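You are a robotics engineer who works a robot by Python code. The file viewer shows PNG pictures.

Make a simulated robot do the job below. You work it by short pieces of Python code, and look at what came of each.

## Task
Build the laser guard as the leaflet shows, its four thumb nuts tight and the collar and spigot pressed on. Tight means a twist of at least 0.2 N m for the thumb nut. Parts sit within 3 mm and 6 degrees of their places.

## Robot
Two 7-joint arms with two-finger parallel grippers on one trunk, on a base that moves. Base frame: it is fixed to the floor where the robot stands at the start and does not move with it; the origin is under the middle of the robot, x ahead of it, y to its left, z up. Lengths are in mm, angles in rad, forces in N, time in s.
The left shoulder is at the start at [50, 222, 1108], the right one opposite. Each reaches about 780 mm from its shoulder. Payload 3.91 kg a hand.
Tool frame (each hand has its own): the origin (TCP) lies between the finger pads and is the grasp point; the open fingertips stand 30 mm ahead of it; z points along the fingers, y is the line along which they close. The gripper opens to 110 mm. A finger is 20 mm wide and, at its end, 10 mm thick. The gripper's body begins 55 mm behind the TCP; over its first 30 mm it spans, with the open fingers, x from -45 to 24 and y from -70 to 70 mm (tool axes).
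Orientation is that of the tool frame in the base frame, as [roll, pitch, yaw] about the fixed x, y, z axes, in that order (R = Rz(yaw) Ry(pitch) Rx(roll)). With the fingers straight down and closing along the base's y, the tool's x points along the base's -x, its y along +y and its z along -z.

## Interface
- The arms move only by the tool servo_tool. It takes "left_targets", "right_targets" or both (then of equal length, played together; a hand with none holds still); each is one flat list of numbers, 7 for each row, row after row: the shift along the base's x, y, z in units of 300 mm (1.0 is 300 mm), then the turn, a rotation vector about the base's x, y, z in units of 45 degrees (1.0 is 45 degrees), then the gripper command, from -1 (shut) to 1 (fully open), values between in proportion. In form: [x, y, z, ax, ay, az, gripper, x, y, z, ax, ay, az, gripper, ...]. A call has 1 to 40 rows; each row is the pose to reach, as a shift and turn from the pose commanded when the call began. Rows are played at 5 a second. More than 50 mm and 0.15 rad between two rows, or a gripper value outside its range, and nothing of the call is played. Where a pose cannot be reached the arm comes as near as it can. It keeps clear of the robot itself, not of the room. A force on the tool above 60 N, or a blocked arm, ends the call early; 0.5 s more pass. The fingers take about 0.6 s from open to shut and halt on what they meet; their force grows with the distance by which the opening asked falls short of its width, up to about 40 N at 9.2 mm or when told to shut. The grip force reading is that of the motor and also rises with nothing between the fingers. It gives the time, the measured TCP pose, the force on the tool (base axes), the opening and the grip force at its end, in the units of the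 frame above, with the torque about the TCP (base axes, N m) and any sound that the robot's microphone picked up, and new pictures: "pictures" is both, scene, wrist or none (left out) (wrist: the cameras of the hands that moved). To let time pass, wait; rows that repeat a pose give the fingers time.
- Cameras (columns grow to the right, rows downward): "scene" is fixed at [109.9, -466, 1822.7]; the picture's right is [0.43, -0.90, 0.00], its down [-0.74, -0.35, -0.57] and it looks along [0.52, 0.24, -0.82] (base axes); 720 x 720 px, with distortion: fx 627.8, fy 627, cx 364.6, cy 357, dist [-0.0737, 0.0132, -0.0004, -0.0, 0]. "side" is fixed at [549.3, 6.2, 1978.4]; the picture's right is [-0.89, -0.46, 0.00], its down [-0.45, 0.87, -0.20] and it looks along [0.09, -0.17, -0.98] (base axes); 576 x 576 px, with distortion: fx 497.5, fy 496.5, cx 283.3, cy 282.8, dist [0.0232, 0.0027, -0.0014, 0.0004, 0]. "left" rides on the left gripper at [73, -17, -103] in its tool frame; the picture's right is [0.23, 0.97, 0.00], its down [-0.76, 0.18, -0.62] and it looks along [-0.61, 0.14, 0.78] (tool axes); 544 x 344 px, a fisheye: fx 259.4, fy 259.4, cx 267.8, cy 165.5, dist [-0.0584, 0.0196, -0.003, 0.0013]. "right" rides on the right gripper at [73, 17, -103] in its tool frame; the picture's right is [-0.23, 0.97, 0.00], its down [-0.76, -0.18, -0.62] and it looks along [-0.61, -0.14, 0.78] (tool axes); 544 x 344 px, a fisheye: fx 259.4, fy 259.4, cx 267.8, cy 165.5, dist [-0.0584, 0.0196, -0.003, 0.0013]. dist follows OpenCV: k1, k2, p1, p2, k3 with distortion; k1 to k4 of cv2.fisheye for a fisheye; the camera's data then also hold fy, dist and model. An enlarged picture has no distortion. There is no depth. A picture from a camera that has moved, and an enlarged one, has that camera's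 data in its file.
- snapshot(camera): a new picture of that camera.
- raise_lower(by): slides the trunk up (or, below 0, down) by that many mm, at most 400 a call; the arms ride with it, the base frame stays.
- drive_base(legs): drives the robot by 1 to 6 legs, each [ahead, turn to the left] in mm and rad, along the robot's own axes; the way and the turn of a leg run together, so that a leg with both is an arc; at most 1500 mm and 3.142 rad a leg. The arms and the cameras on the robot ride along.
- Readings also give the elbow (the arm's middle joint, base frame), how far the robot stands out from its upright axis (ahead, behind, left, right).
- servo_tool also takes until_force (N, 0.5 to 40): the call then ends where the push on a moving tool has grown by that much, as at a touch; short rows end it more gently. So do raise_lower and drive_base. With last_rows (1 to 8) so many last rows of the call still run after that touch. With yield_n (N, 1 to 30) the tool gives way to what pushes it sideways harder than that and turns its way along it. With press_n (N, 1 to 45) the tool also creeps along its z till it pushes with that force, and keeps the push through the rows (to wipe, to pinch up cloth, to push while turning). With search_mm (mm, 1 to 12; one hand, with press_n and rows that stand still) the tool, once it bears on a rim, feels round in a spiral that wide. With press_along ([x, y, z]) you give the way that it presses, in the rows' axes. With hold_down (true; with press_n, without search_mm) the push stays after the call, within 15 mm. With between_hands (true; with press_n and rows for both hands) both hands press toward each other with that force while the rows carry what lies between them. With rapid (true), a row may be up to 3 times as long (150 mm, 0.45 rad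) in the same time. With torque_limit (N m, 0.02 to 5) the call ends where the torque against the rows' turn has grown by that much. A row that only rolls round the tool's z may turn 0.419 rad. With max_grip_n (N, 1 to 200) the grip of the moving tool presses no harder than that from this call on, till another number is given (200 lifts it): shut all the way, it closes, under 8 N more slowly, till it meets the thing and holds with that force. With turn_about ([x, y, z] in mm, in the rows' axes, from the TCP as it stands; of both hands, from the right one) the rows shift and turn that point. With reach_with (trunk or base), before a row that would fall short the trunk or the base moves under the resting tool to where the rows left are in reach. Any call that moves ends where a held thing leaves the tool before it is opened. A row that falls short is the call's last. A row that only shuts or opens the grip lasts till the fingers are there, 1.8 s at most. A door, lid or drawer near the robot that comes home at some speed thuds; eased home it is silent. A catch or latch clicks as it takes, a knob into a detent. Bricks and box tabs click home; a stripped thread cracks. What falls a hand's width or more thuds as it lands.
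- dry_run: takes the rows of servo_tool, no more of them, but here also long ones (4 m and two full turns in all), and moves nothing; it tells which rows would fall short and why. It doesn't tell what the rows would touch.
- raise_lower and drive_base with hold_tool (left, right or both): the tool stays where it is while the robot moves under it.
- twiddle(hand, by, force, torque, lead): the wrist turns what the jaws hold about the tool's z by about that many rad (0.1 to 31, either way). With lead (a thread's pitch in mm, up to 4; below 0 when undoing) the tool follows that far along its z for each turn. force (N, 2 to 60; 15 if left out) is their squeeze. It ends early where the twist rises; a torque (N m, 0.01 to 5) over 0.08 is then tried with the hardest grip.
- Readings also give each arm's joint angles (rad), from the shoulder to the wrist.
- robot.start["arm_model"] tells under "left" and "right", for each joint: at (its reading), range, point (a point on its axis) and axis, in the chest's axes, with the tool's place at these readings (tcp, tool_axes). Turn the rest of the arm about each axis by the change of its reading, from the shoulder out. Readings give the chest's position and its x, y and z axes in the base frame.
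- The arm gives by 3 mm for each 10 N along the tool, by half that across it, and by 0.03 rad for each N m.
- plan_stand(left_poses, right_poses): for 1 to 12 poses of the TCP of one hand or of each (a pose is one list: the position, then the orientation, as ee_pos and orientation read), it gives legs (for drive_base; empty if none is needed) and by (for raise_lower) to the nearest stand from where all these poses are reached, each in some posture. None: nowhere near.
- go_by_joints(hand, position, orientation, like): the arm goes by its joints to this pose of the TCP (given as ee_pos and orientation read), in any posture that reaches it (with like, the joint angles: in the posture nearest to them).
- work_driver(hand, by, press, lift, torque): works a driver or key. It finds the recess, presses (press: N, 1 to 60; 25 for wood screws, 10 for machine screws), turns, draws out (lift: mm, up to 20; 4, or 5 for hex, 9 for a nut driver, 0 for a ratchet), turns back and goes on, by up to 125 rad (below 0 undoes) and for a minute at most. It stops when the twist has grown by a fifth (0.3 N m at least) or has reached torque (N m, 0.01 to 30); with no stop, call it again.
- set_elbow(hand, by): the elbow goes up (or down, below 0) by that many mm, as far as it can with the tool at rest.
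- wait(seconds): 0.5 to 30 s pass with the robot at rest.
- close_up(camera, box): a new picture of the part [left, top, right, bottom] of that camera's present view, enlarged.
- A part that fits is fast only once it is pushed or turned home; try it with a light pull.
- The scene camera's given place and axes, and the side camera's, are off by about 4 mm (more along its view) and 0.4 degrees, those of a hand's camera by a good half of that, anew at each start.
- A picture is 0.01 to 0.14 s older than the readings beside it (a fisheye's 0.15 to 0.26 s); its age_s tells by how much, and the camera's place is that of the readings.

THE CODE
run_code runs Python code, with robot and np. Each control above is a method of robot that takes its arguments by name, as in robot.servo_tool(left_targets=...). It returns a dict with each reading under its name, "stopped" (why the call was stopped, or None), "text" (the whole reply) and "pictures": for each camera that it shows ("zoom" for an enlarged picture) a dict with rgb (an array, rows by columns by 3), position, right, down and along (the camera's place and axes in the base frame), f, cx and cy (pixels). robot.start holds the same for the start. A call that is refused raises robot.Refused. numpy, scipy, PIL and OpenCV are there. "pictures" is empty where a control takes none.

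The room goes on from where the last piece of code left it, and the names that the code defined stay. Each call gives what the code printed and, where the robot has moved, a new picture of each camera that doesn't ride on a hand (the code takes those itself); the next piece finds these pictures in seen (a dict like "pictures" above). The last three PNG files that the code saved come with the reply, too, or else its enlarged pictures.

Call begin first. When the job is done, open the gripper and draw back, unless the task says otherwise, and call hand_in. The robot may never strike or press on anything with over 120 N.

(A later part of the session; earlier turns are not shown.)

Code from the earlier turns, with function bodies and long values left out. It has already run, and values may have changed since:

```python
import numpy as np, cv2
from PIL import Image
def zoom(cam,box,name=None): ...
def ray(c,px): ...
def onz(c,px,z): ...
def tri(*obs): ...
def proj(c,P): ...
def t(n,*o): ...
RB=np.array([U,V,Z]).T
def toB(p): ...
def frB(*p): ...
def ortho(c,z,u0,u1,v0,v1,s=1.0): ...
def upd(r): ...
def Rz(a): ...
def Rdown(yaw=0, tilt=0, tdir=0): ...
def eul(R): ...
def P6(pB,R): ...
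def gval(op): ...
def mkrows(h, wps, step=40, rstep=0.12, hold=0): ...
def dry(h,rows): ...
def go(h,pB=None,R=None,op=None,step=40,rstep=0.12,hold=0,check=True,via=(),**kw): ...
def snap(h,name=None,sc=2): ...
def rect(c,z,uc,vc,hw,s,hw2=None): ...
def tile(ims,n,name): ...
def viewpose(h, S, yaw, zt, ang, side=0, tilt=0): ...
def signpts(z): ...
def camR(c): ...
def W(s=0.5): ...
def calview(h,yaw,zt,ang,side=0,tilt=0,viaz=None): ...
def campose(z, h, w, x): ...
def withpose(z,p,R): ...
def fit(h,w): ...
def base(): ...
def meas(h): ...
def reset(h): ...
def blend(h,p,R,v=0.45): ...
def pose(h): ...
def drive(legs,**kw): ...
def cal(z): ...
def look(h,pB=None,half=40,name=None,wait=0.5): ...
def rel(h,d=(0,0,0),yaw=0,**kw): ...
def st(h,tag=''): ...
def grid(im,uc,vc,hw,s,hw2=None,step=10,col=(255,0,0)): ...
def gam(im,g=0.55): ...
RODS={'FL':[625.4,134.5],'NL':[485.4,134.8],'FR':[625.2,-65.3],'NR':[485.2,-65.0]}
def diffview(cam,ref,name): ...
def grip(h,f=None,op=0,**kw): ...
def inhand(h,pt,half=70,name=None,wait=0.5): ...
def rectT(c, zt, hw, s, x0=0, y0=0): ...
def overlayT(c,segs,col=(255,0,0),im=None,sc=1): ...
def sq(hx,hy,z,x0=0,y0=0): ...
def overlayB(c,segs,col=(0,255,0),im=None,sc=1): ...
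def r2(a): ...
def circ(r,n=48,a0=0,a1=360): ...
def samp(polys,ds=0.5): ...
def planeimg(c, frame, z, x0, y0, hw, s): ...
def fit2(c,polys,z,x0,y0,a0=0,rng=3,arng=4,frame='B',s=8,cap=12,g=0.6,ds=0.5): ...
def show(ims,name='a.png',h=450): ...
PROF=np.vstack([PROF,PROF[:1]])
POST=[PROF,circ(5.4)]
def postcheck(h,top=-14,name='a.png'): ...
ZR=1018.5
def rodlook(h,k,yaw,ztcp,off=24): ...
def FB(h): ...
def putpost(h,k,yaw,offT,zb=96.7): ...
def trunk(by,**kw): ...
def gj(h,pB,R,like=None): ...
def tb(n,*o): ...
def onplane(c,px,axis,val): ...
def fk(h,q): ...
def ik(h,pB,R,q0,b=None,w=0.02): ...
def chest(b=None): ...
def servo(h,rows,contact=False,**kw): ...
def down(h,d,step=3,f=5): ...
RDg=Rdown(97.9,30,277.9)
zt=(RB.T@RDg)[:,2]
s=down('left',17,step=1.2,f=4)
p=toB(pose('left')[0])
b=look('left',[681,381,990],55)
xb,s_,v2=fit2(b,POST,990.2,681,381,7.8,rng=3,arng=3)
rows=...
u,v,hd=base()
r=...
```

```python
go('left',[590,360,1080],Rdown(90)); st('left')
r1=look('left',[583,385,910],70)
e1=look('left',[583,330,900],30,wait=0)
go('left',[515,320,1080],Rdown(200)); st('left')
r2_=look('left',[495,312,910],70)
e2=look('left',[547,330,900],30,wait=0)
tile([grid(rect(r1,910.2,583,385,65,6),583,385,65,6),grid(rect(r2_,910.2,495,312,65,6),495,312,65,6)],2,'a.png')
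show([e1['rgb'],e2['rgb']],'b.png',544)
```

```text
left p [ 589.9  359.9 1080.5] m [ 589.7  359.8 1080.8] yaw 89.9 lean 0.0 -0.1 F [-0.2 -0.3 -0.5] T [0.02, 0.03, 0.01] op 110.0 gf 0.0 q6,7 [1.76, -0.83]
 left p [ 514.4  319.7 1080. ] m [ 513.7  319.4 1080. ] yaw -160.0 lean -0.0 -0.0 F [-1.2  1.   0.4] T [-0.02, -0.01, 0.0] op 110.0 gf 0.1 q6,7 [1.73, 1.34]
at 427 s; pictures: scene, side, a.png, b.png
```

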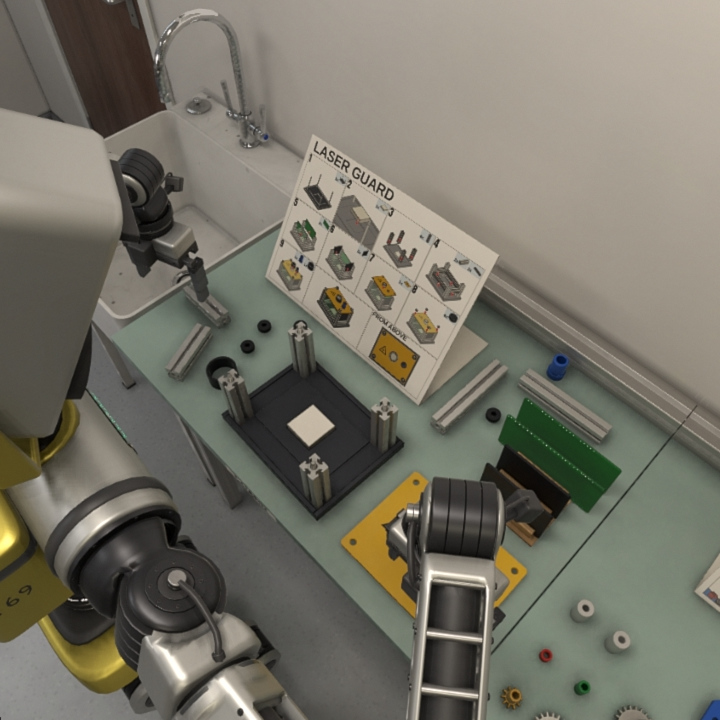

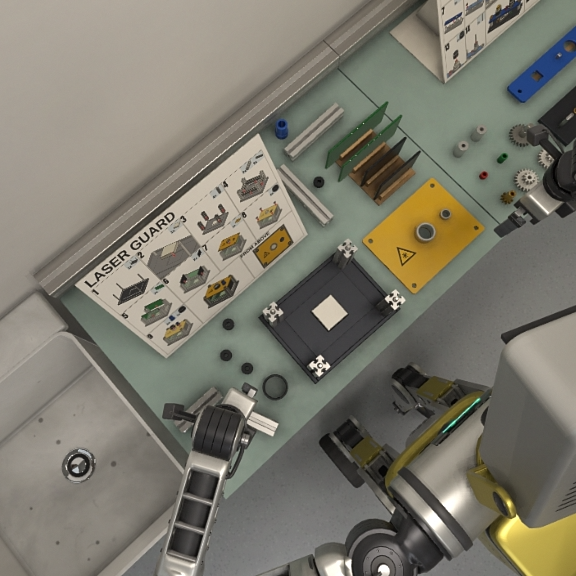

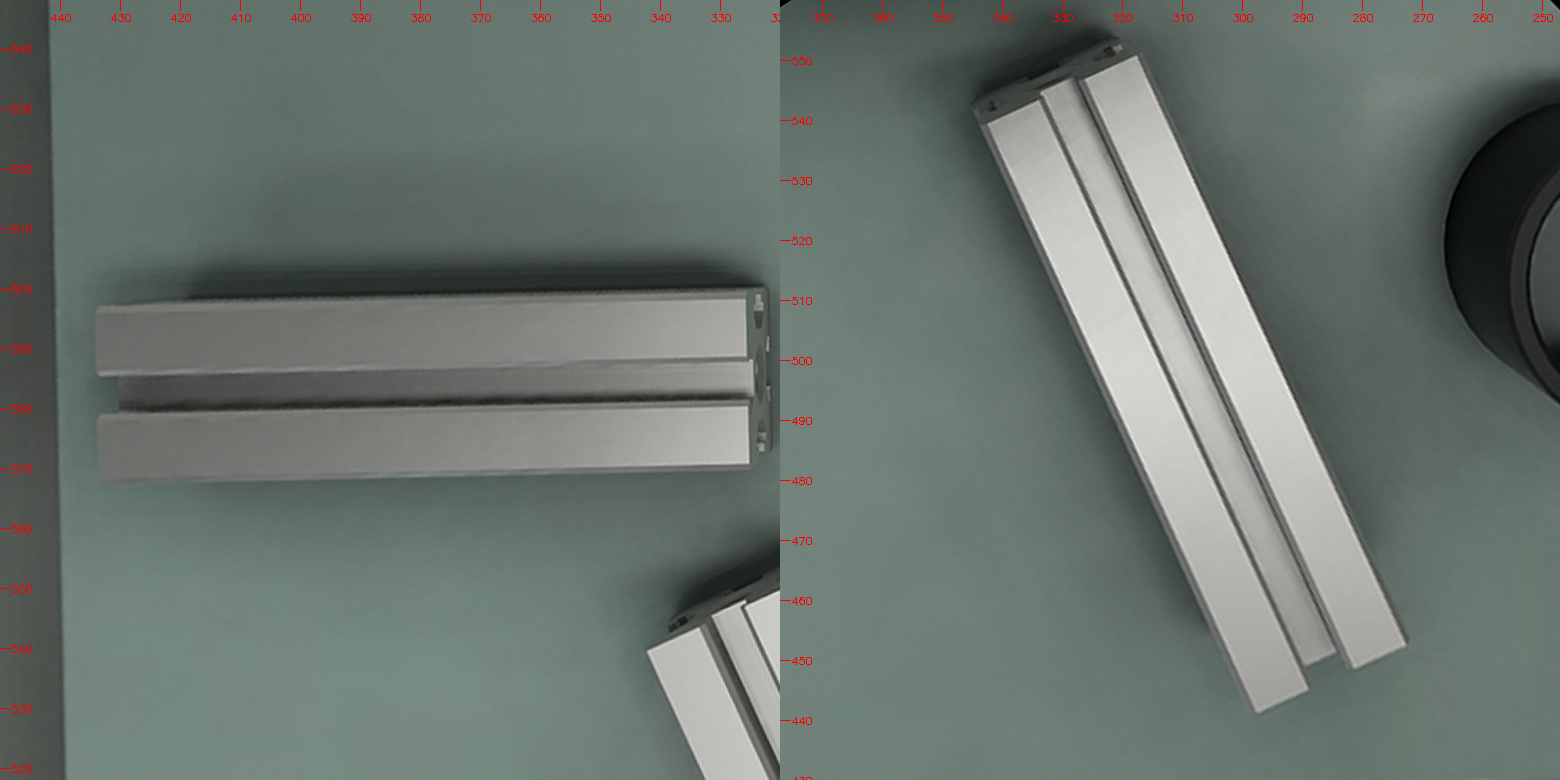

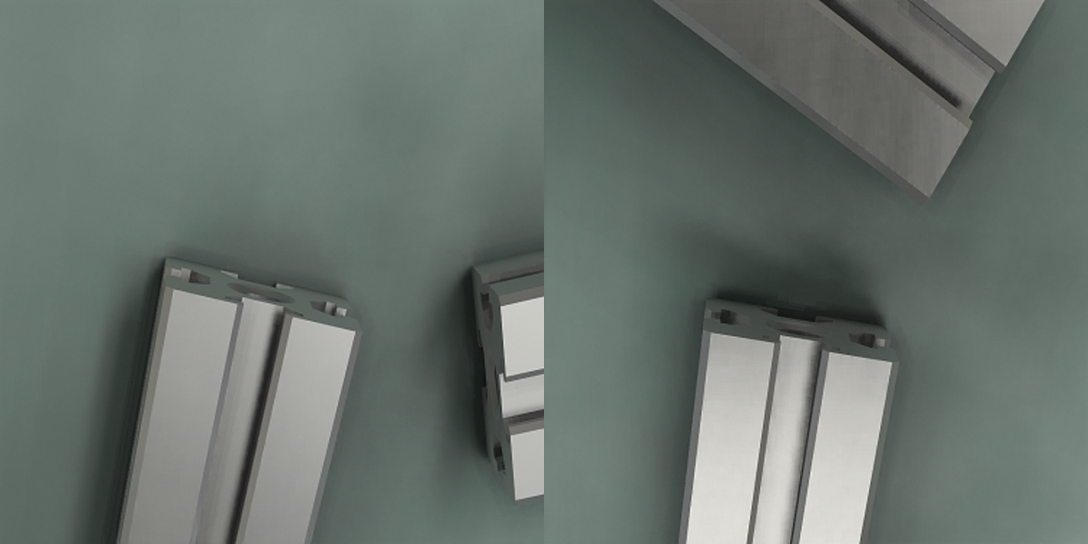

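```python
ZP=1004.3
def postsurvey(h,keys,half=35):
    out={};ims=[]
    for i,k in enumerate(keys):
        z=look(h,RODS[k]+[ZP],half,wait=0.5 if i==0 else 0)
        res=[(fit2(z,[PROF],zz,*RODS[k],0,rng=2.5,arng=4),zz) for zz in (ZP,)]
        (x,s_,v),zz=res[0]; xr,sr,_=fit2(z,[circ(2.7)],ZR,*x[:2],arng=0,rng=1.5,s=14)
        print(k,'post',x,'%.2f'%s_,'rod',xr[:2],'%.2f'%sr); out[k]=x; ims.append(v)
    return out,ims
go('left',[570,135,1130],Rdown(180),via=[([515,300,1130],None)])
o1,i1=postsurvey('left',['FL','NL'])
go('left',[570,-50,1130],Rdown(180))
o2,i2=postsurvey('left',['FR','NR'])
show(i1+i2,'a.png',380)
def railmodel(L,x0=None,x1=None):
    a=-L/2 if x0 is None else x0; b=L/2 if x1 is None else x1; out=[]
    for s in (1,-1):
        out+=[np.array([[a,s*13.7],[b,s*13.7]]),np.array([[a,s*4.2],[b,s*4.2]])]
        for e,x in ((x0,a),(x1,b)):
            if e is None: out+=[np.array([[x,s*4.2],[x,s*13.7]])]*4
    return out
LS=108.2
go('left',[495.9,307.3,1130],Rdown(204.6),op=50); go('left',[495.9,307.3,990],Rdown(204.6),step=25)
b=look('left',[496,307,910],85); st('left')
xb,s_,v=fit2(b,railmodel(LS),910.2,495.9,307.3,24.6,rng=2.5,arng=2); print(xb,s_); show([v],'b.png',800)
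```

```text
FL post [625.4 135.3  -0.1] 2.04 rod [625.6 134.9] 1.33
NL post [486.2 135.6  -0.5] 2.40 rod [486.2 135.5] 1.72
FR post [625.5 -64.6  -0.2] 1.96 rod [625.4 -65. ] 1.85
NR post [485.9 -64.5  -0.6] 2.38 rod [486.4 -64.5] 1.62
 left p [496.  307.4 989.5] m [496.7 307.6 991.2] yaw -155.4 lean 0.0 -0.2 F [-0.4  0.  -0.5] T [0.01, 0.03, 0.01] op 49.7 gf 0.1 q6,7 [1.47, 1.48]
[495.1 307.5  24.7] 1.74353012955601
at 436 s; pictures: scene, side, a.png, b.png
```

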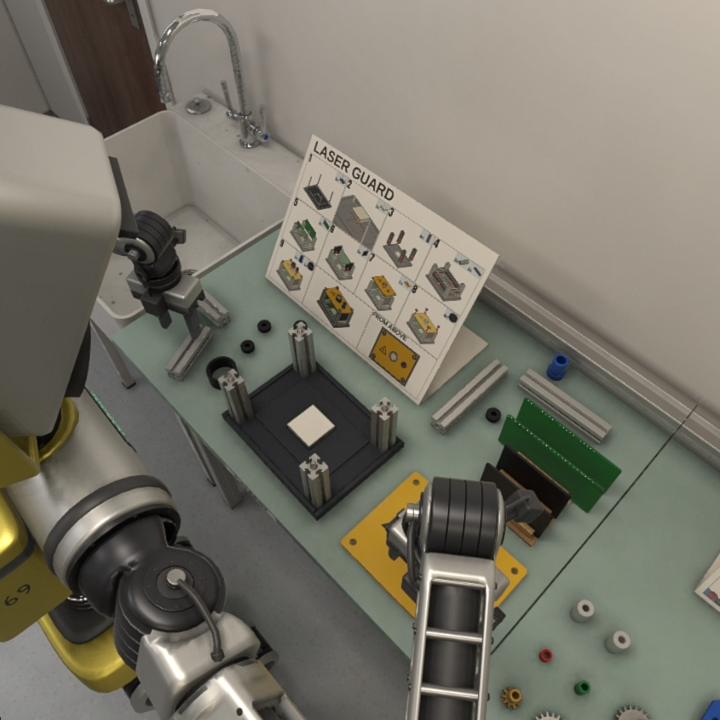

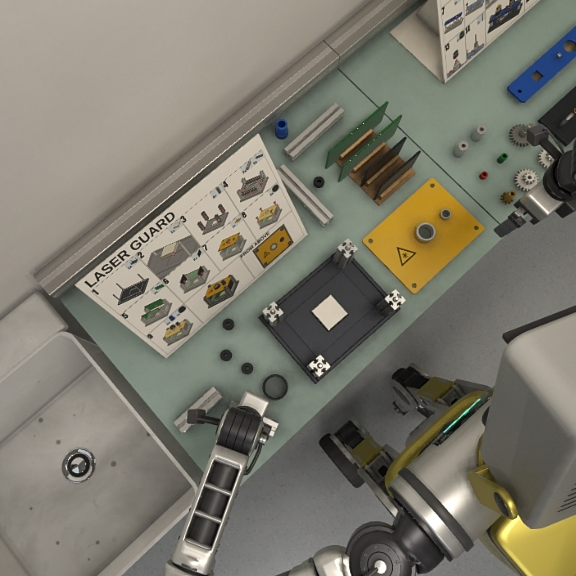

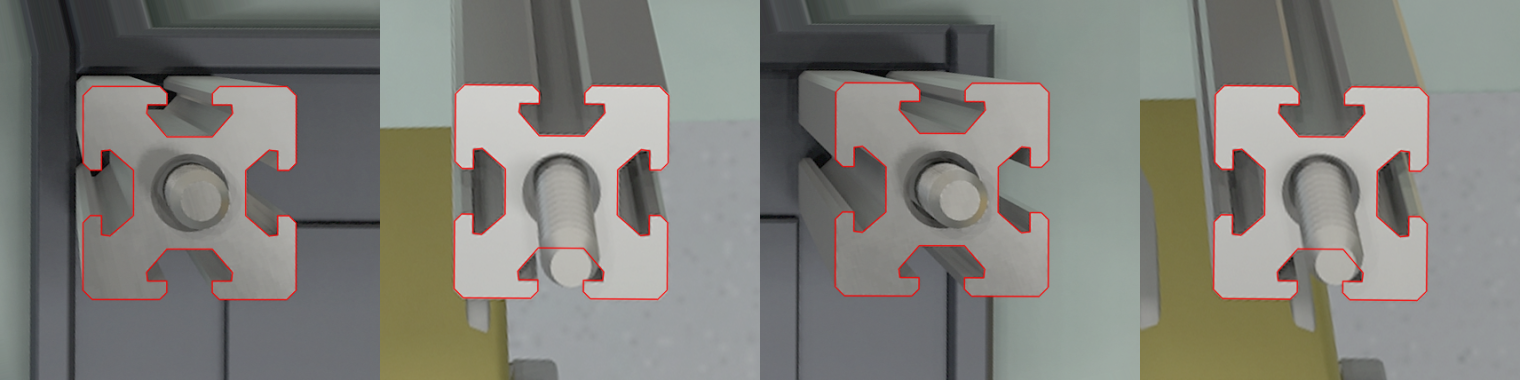

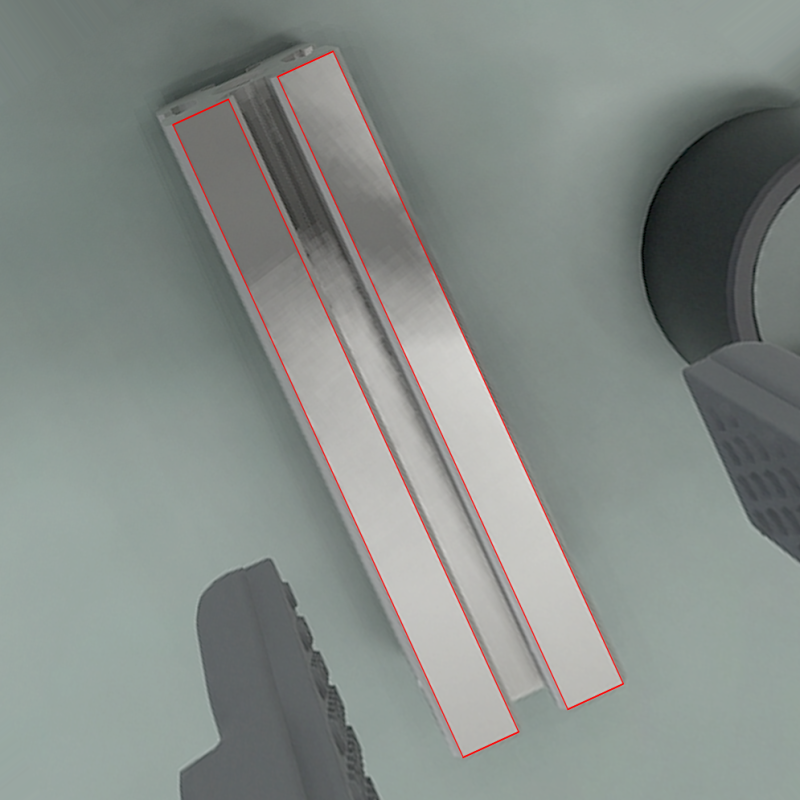

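```python
POSTS={'FL':[625.5,135.2],'NL':[486.0,135.5],'FR':[625.5,-64.7],'NR':[486.0,-64.5]}
RODS={k:list(v) for k,v in POSTS.items()}
r=go('left',[495.3,307.5,927.2],Rdown(204.7),step=8,until_force=5); st('left'); assert not r['stopped']
grip('left',35); W(); st('left','grip')
rel('left',[0,0,20],step=7); rel('left',[0,0,140],step=30)
def railcheck(h,L,zt=17):
    z=inhand(h,[20,0,zt],110)
    res=[(fit2(z,railmodel(L,-30),zz,0,0,0,frame='T',rng=2.5,arng=1.5,s=7),zz) for zz in np.arange(zt-1.5,zt+1.6,0.75)]
    for (x,s_,v),zz in res: print('   ',zz,x,'%.2f'%s_)
    (x,s_,v),zz=max(res,key=lambda r:r[0][1]); return x,zz,v,z
xin,zin,v,z=railcheck('left',LS); show([v],'a.png',800)
go('left',[555.7,-64.6,1100],Rdown(179.9),step=30); st('left')
```

```text
left p [495.5 307.4 927.3] m [496.1 307.2 927.7] yaw -155.3 lean 0.0 0.0 F [ 0.2 -0.8 -0.5] T [-0.0, 0.01, 0.02] op 49.7 gf 0.1 q6,7 [1.34, 1.5]
grip left p [495.5 307.4 927.3] m [496.1 307.1 927.7] yaw -155.3 lean 0.0 0.0 F [ 0.5 -0.9 -0.8] T [0.05, 0.02, -0.01] op 29.3 gf 32.2 q6,7 [1.34, 1.5]
    15.5 [ 1.9 -0.7 -0. ] 1.40
    16.25 [ 1.8 -0.6 -0.1] 1.48
    17.0 [ 1.6 -0.5 -0.1] 1.52
    17.75 [ 1.5 -0.3 -0.2] 1.51
    18.5 [ 1.4 -0.2 -0.2] 1.46
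 left p [ 556.2  -65.  1100.4] m [ 556.7  -65.4 1100.9] yaw -180.0 lean 0.1 0.0 F [ 0.   0.4 -1.9] T [-0.0, 0.01, -0.01] op 29.3 gf 32.5 q6,7 [1.68, 1.57]
at 447 s; pictures: scene, side, a.png
```

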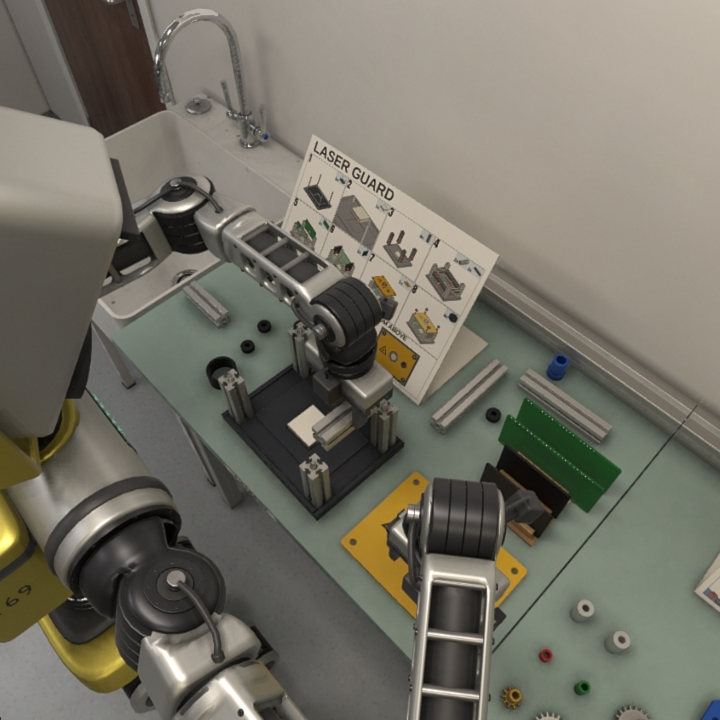

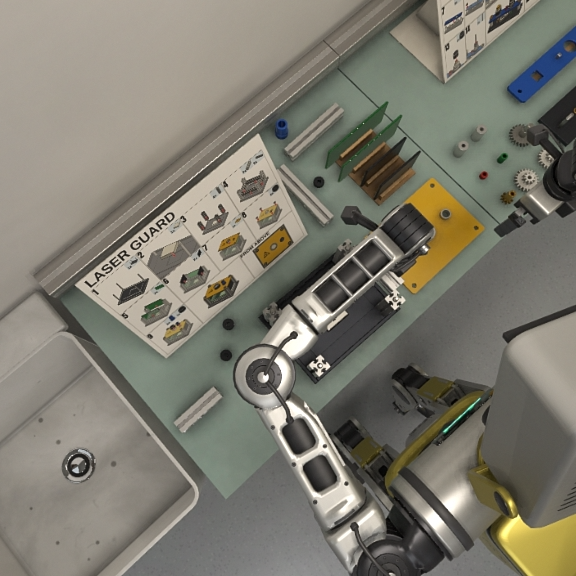

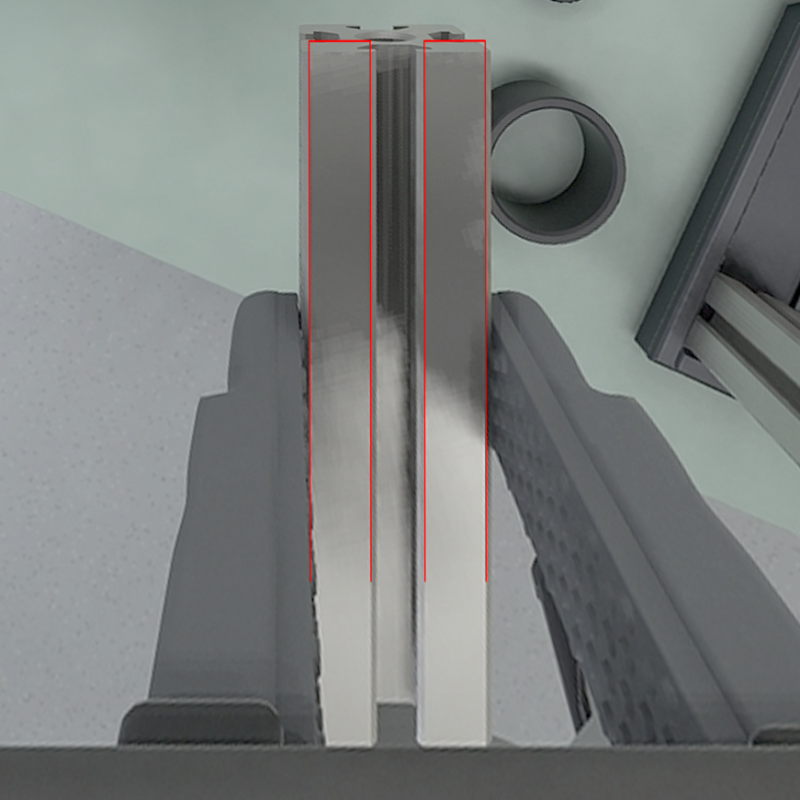

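```python
go('left',[555.7,-64.6,1056],Rdown(179.9),step=15)
z=look('left',[615,-64.6,ZP],50); st('left')
x,s_,v=fit2(z,[PROF],ZP,*POSTS['FR'],0,rng=2.5,arng=3); p=toB(pose('left')[0]); print('post',x,'%.2f'%s_,'rel to tcp',x[:2]-p[:2])
im=overlayT(z,[[[54.2,-15,47],[54.2,15,47],[54.2,15,17],[54.2,-15,17],[54.2,-15,47]]],sc=2)
show([im,v],'a.png',800)
```

```text
left p [ 555.   -65.  1056.4] m [ 554.6  -65.7 1058. ] yaw 179.8 lean 0.1 -0.0 F [-0.7 -0.7 -1.6] T [0.01, 0.0, 0.01] op 29.3 gf 31.7 q6,7 [1.61, 1.57]
post [625.5 -65.3   0. ] 2.10 rel to tcp [70.5 -0.4]
at 448 s; pictures: scene, side, a.png
```

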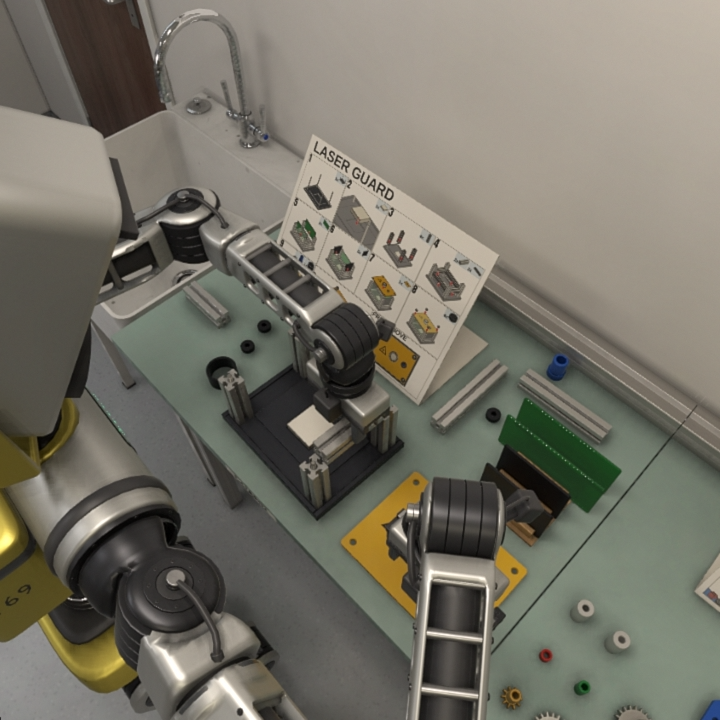

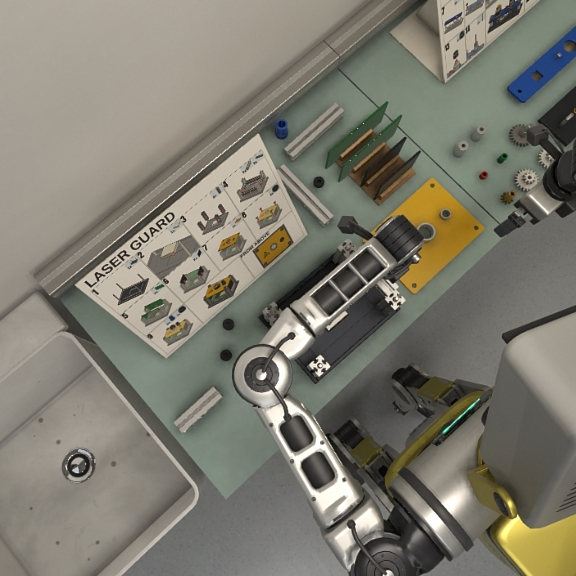

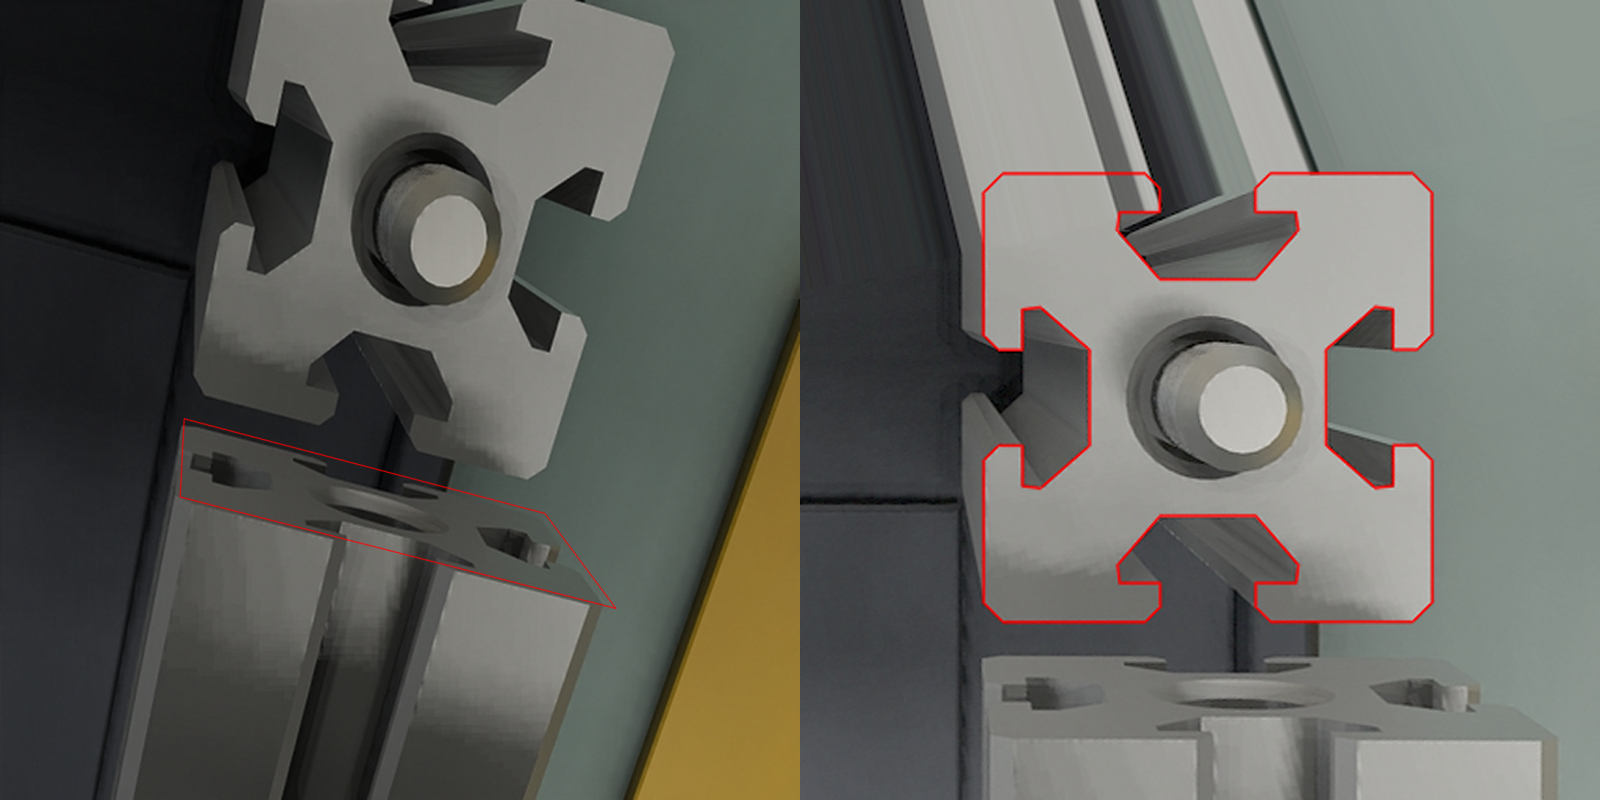

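```python
rel('left',[0.8,-0.6,0],yaw=0.1,contact=True); W()
s=down('left',14,step=1.2,f=3)
z=look('left',[615,-64.6,ZP],50,wait=0)
x,s_,v=fit2(z,[PROF],ZP,*POSTS['FR'],0,rng=2.5,arng=3); p=toB(pose('left')[0]); print('post',x,'%.2f'%s_,'rel to tcp',x[:2]-p[:2])
show([z['rgb'],v],'a.png',600)
```

```text
down left p [ 555.8  -65.6 1042.4] m [ 557.2  -65.1 1043. ] yaw 179.9 lean 0.1 -0.0 F [-0.5  0.4 -2.2] T [0.01, -0.02, 0.0] op 29.3 gf 32.4 q6,7 [1.58, 1.57]
post [625.8 -65.4   0.1] 2.05 rel to tcp [69.7  0.2]
at 452 s; pictures: scene, side, a.png
```

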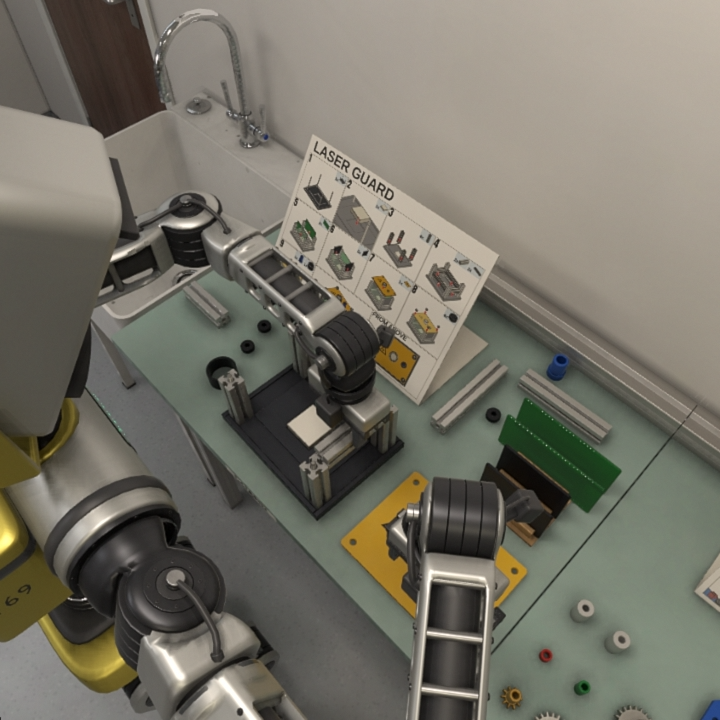

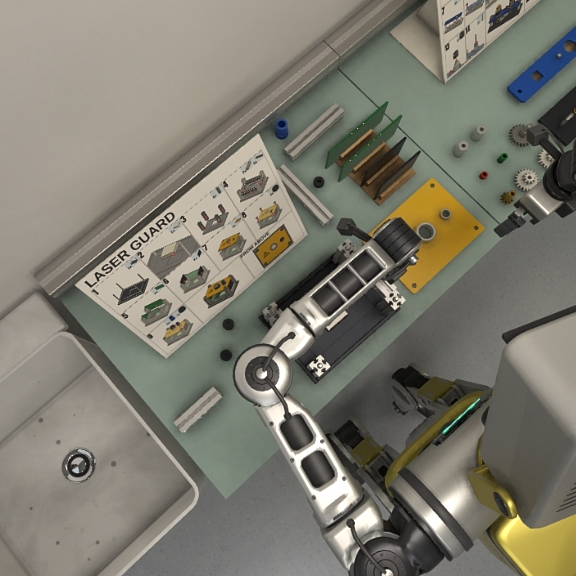

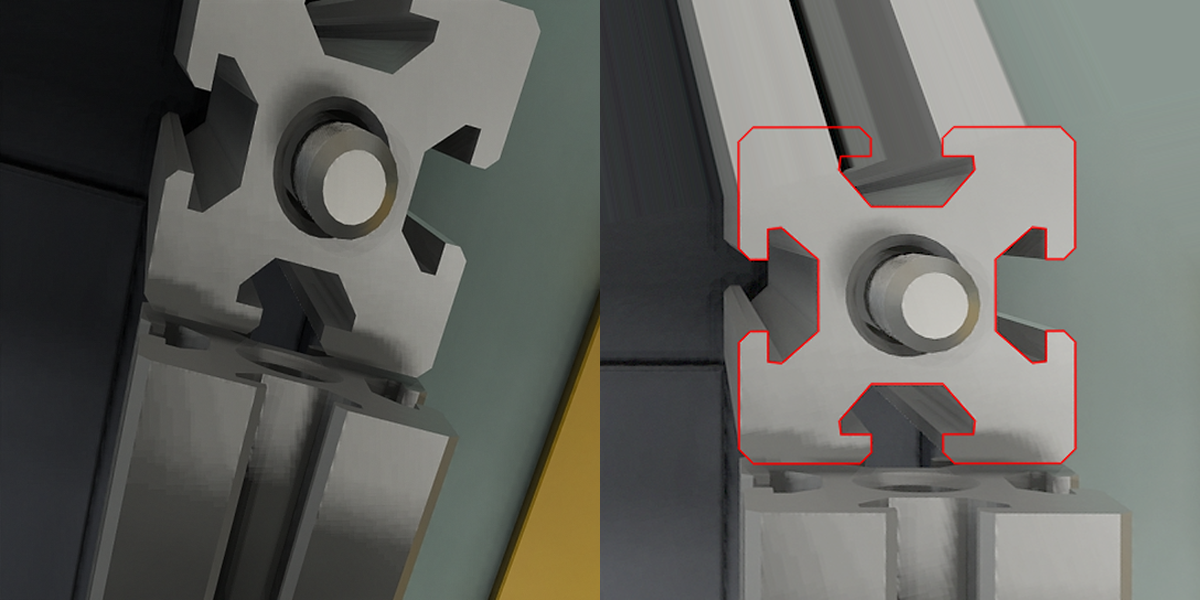

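```python
s=down('left',90,step=4,f=5)
if not s: s=down('left',17,step=1.2,f=7)
c=look('left',name='a.png',wait=0); st('left')
zs=zoom('scene',[280,370,420,510],'b.png')
```

```text
down left p [556.1 -65.6 951.9] m [556.9 -63.8 952.1] yaw 179.8 lean 0.1 -0.0 F [ 0.4  0.4 -1.2] T [0.01, -0.02, 0.01] op 29.3 gf 32.9 q6,7 [1.44, 1.55]
  !! stopped in row 13 (left hand): the force on the tool changed by as much as was asked; the commanded  of 15 rows []
down left p [557.1 -66.6 942.2] m [557.1 -66.6 942.2] yaw 179.7 lean 0.1 0.0 F [-0.9  0.3  0.5] T [0.08, 0.02, 0.0] op 29.3 gf 31.8 q6,7 [1.42, 1.54]
 left p [556.4 -65.9 941.6] m [557.1 -66.6 942.2] yaw 179.7 lean 0.1 -0.0 F [-0.9  0.3  0.5] T [0.08, 0.02, 0.0] op 29.3 gf 31.8 q6,7 [1.42, 1.54]
at 462 s; pictures: scene, side, a.png, b.png
```

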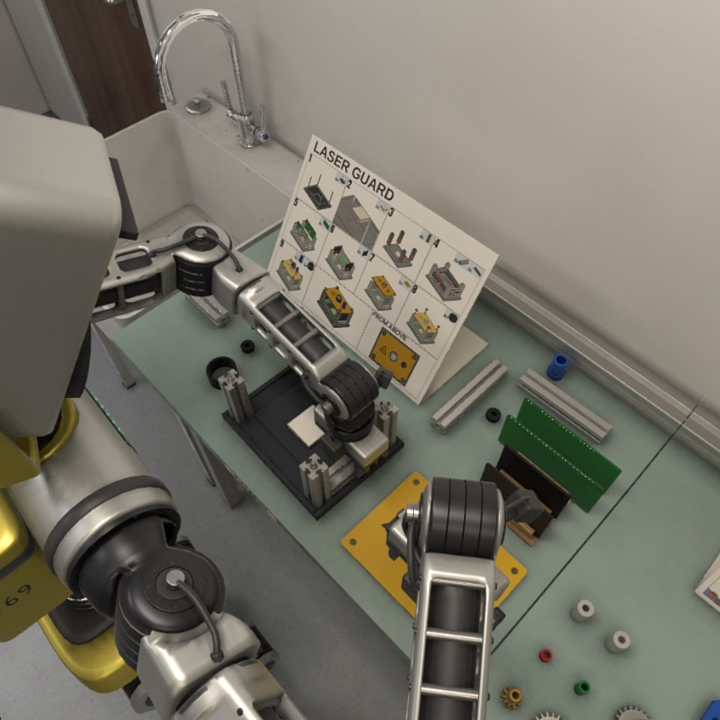

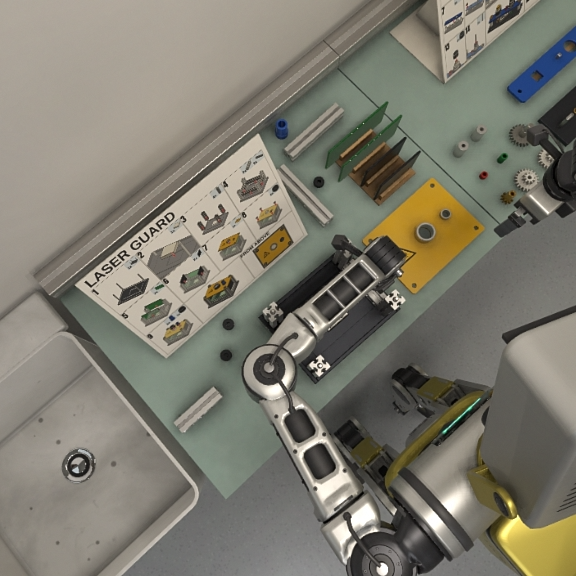

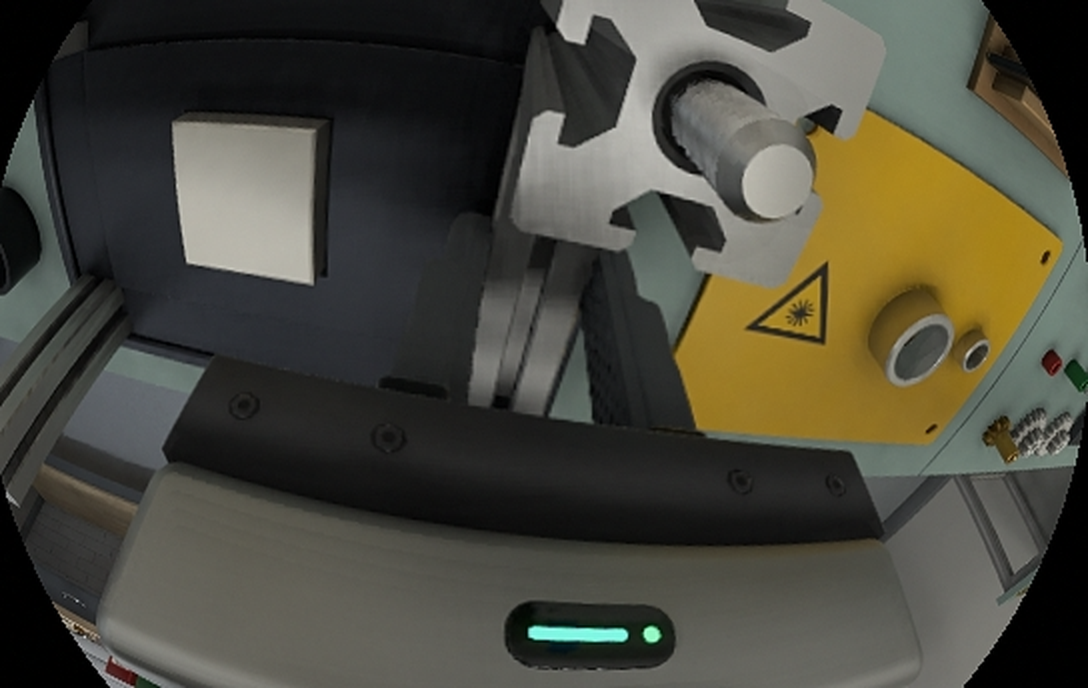

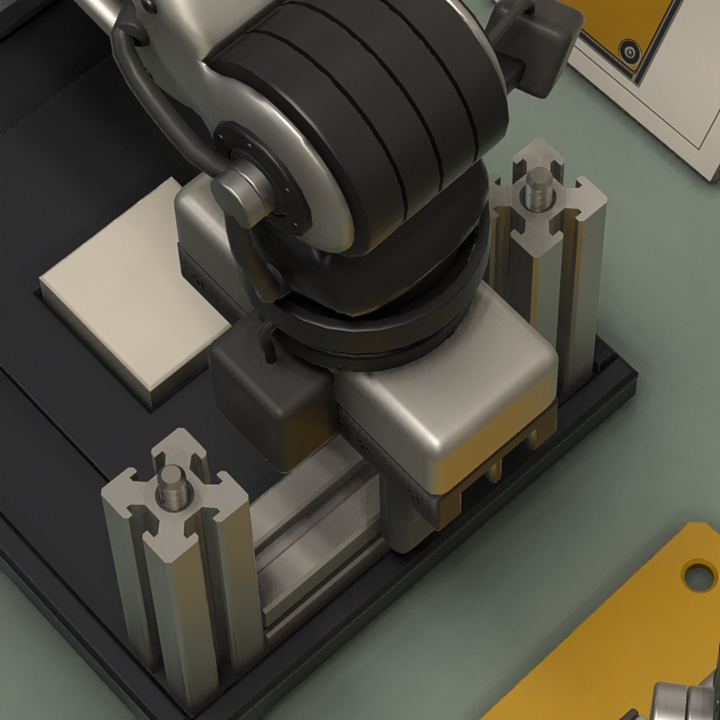

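```python
grip('left',op=46); rel('left',[0,0,40],step=10); rel('left',[0,0,120],step=30)
z=look('left',[556,-65,924],70); Image.fromarray(grid(gam(rect(z,924.4,556,-65,65,6,40)),556,-65,65,6,40)).save('b.png')
go('left',[583.6,379.4,1100],Rdown(91.1),op=50); go('left',[583.6,379.4,990],Rdown(91.1),step=25)
b=look('left',[583.6,379.4,910],85); st('left')
xb,s_,v=fit2(b,railmodel(LS),910.2,583.6,379.4,91.1,rng=2.5,arng=2); print(xb,s_); show([v],'a.png',800)
```

```text
left p [584.6 380.2 989.9] m [585.2 380.3 990.8] yaw 91.2 lean 0.1 -0.0 F [-0.3 -0.4  0.6] T [0.02, -0.0, 0.01] op 50.4 gf 0.0 q6,7 [1.49, -0.88]
[583.1 379.2  91.3] 1.3232169637049864
at 470 s; pictures: scene, side, b.png, a.png
```

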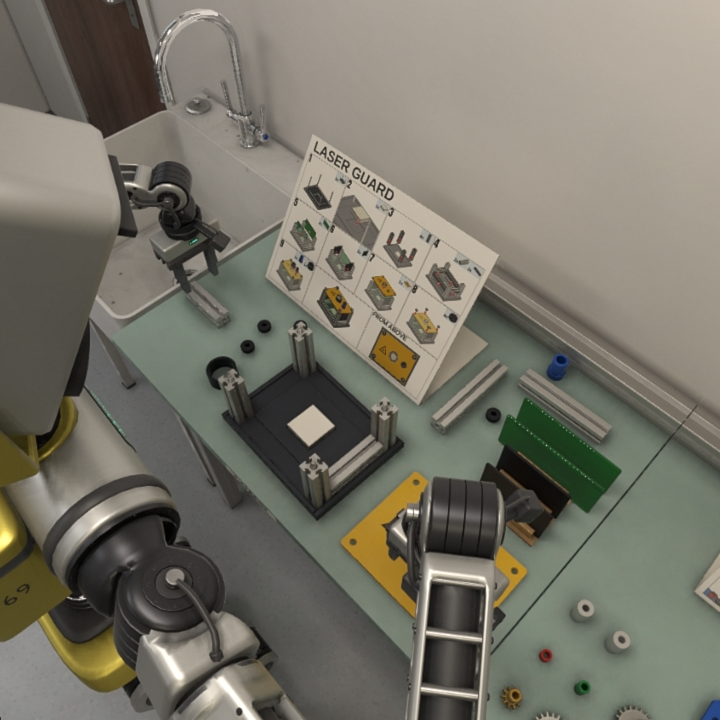

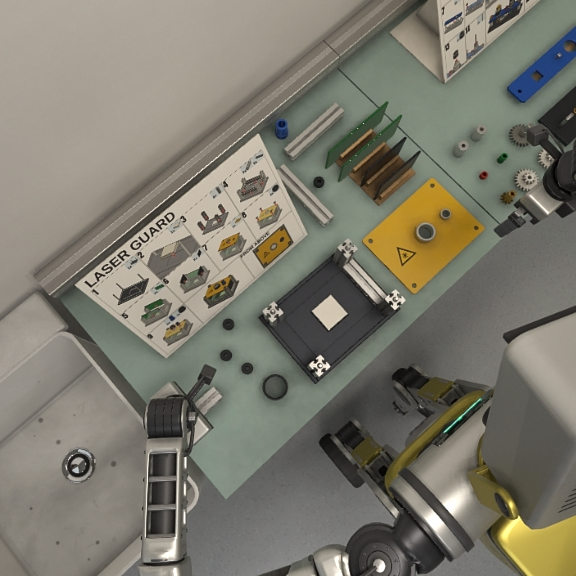

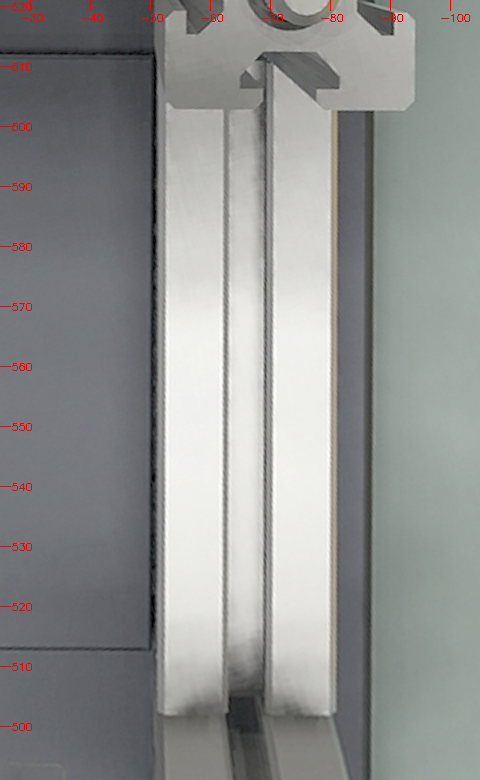

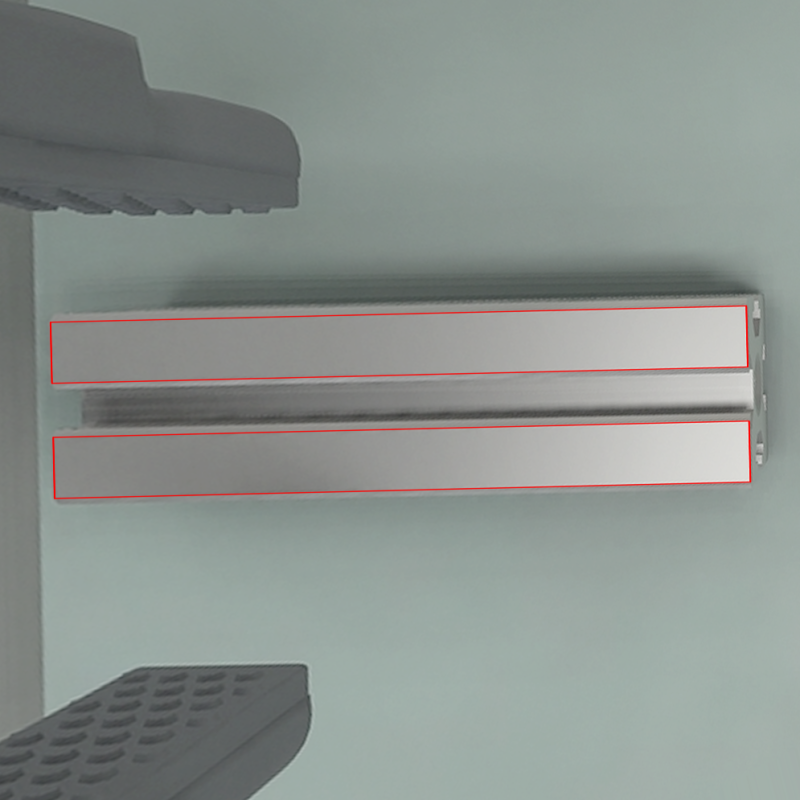

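```python
r=go('left',[583.2,379.3,927.2],Rdown(91.25),step=8,until_force=5); st('left'); assert not r['stopped']
grip('left',35); W(); st('left','grip')
rel('left',[0,0,20],step=7); rel('left',[0,0,150],step=30)
go('left',[555.9,134.5,1100],Rdown(179.9),step=30); go('left',[555.9,134.5,1056],Rdown(179.9),step=15)
def railhover(h,k,L,half=50):
    p,R=pose(h); xb=(RB.T@R)[:2,0]; pe=toB(p)[:2]+xb*(L/2+8)
    z=look(h,list(pe)+[ZP],half); st(h)
    x,s_,v=fit2(z,[PROF],ZP,*POSTS[k],0,rng=2.5,arng=3); p,R=pose(h); pt=R.T@(frB(x[0],x[1],ZP)-p); print('post',x,'%.2f'%s_,'in tool',np.round(pt,2).tolist())
    a=rectT(z,47,10,20,L/2,-10); b=rectT(z,47,10,20,L/2,10); c=rectT(z,17,10,20,L/2,-10); d=rectT(z,17,10,20,L/2,10)
    ims=[np.hstack([a,b]),np.hstack([c,d])]
    for im in ims:
        for j in range(-3,4): cv2.line(im,(0,200-j*20),(25 if j else 60,200-j*20),(255,0,0),1); cv2.line(im,(775 if j else 740,200-j*20),(800,200-j*20),(255,0,0),1)
        for y in (-13.7,-4.2,4.2,13.7): cv2.line(im,(int(400+y*20),150),(int(400+y*20),260),(255,0,0),1)
    show([np.vstack(ims),v],'a.png',800); return pt
pt=railhover('left','FL',LS)
```

```text
left p [583.4 378.8 927.3] m [583.9 377.4 927.5] yaw 91.2 lean -0.0 0.0 F [ 0.6 -0.3 -0.4] T [0.0, -0.01, -0.01] op 50.4 gf 0.0 q6,7 [1.34, -0.87]
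grip left p [583.4 378.8 927.3] m [584.  377.7 927.5] yaw 91.2 lean -0.0 0.0 F [-0.8  0.9 -0.3] T [0.02, -0.05, 0.0] op 29.6 gf 31.4 q6,7 [1.34, -0.87]
 left p [ 555.4  134.7 1055.4] m [ 555.3  134.4 1054.4] yaw 179.8 lean -0.0 0.1 F [ 0.1 -0.4 -1.5] T [-0.02, -0.02, 0.0] op 29.6 gf 32.3 q6,7 [1.66, 1.44]
post [626.1 135.1   0. ] 2.35 in tool [70.68, -0.61, 51.09]
at 482 s; pictures: scene, side, a.png
```

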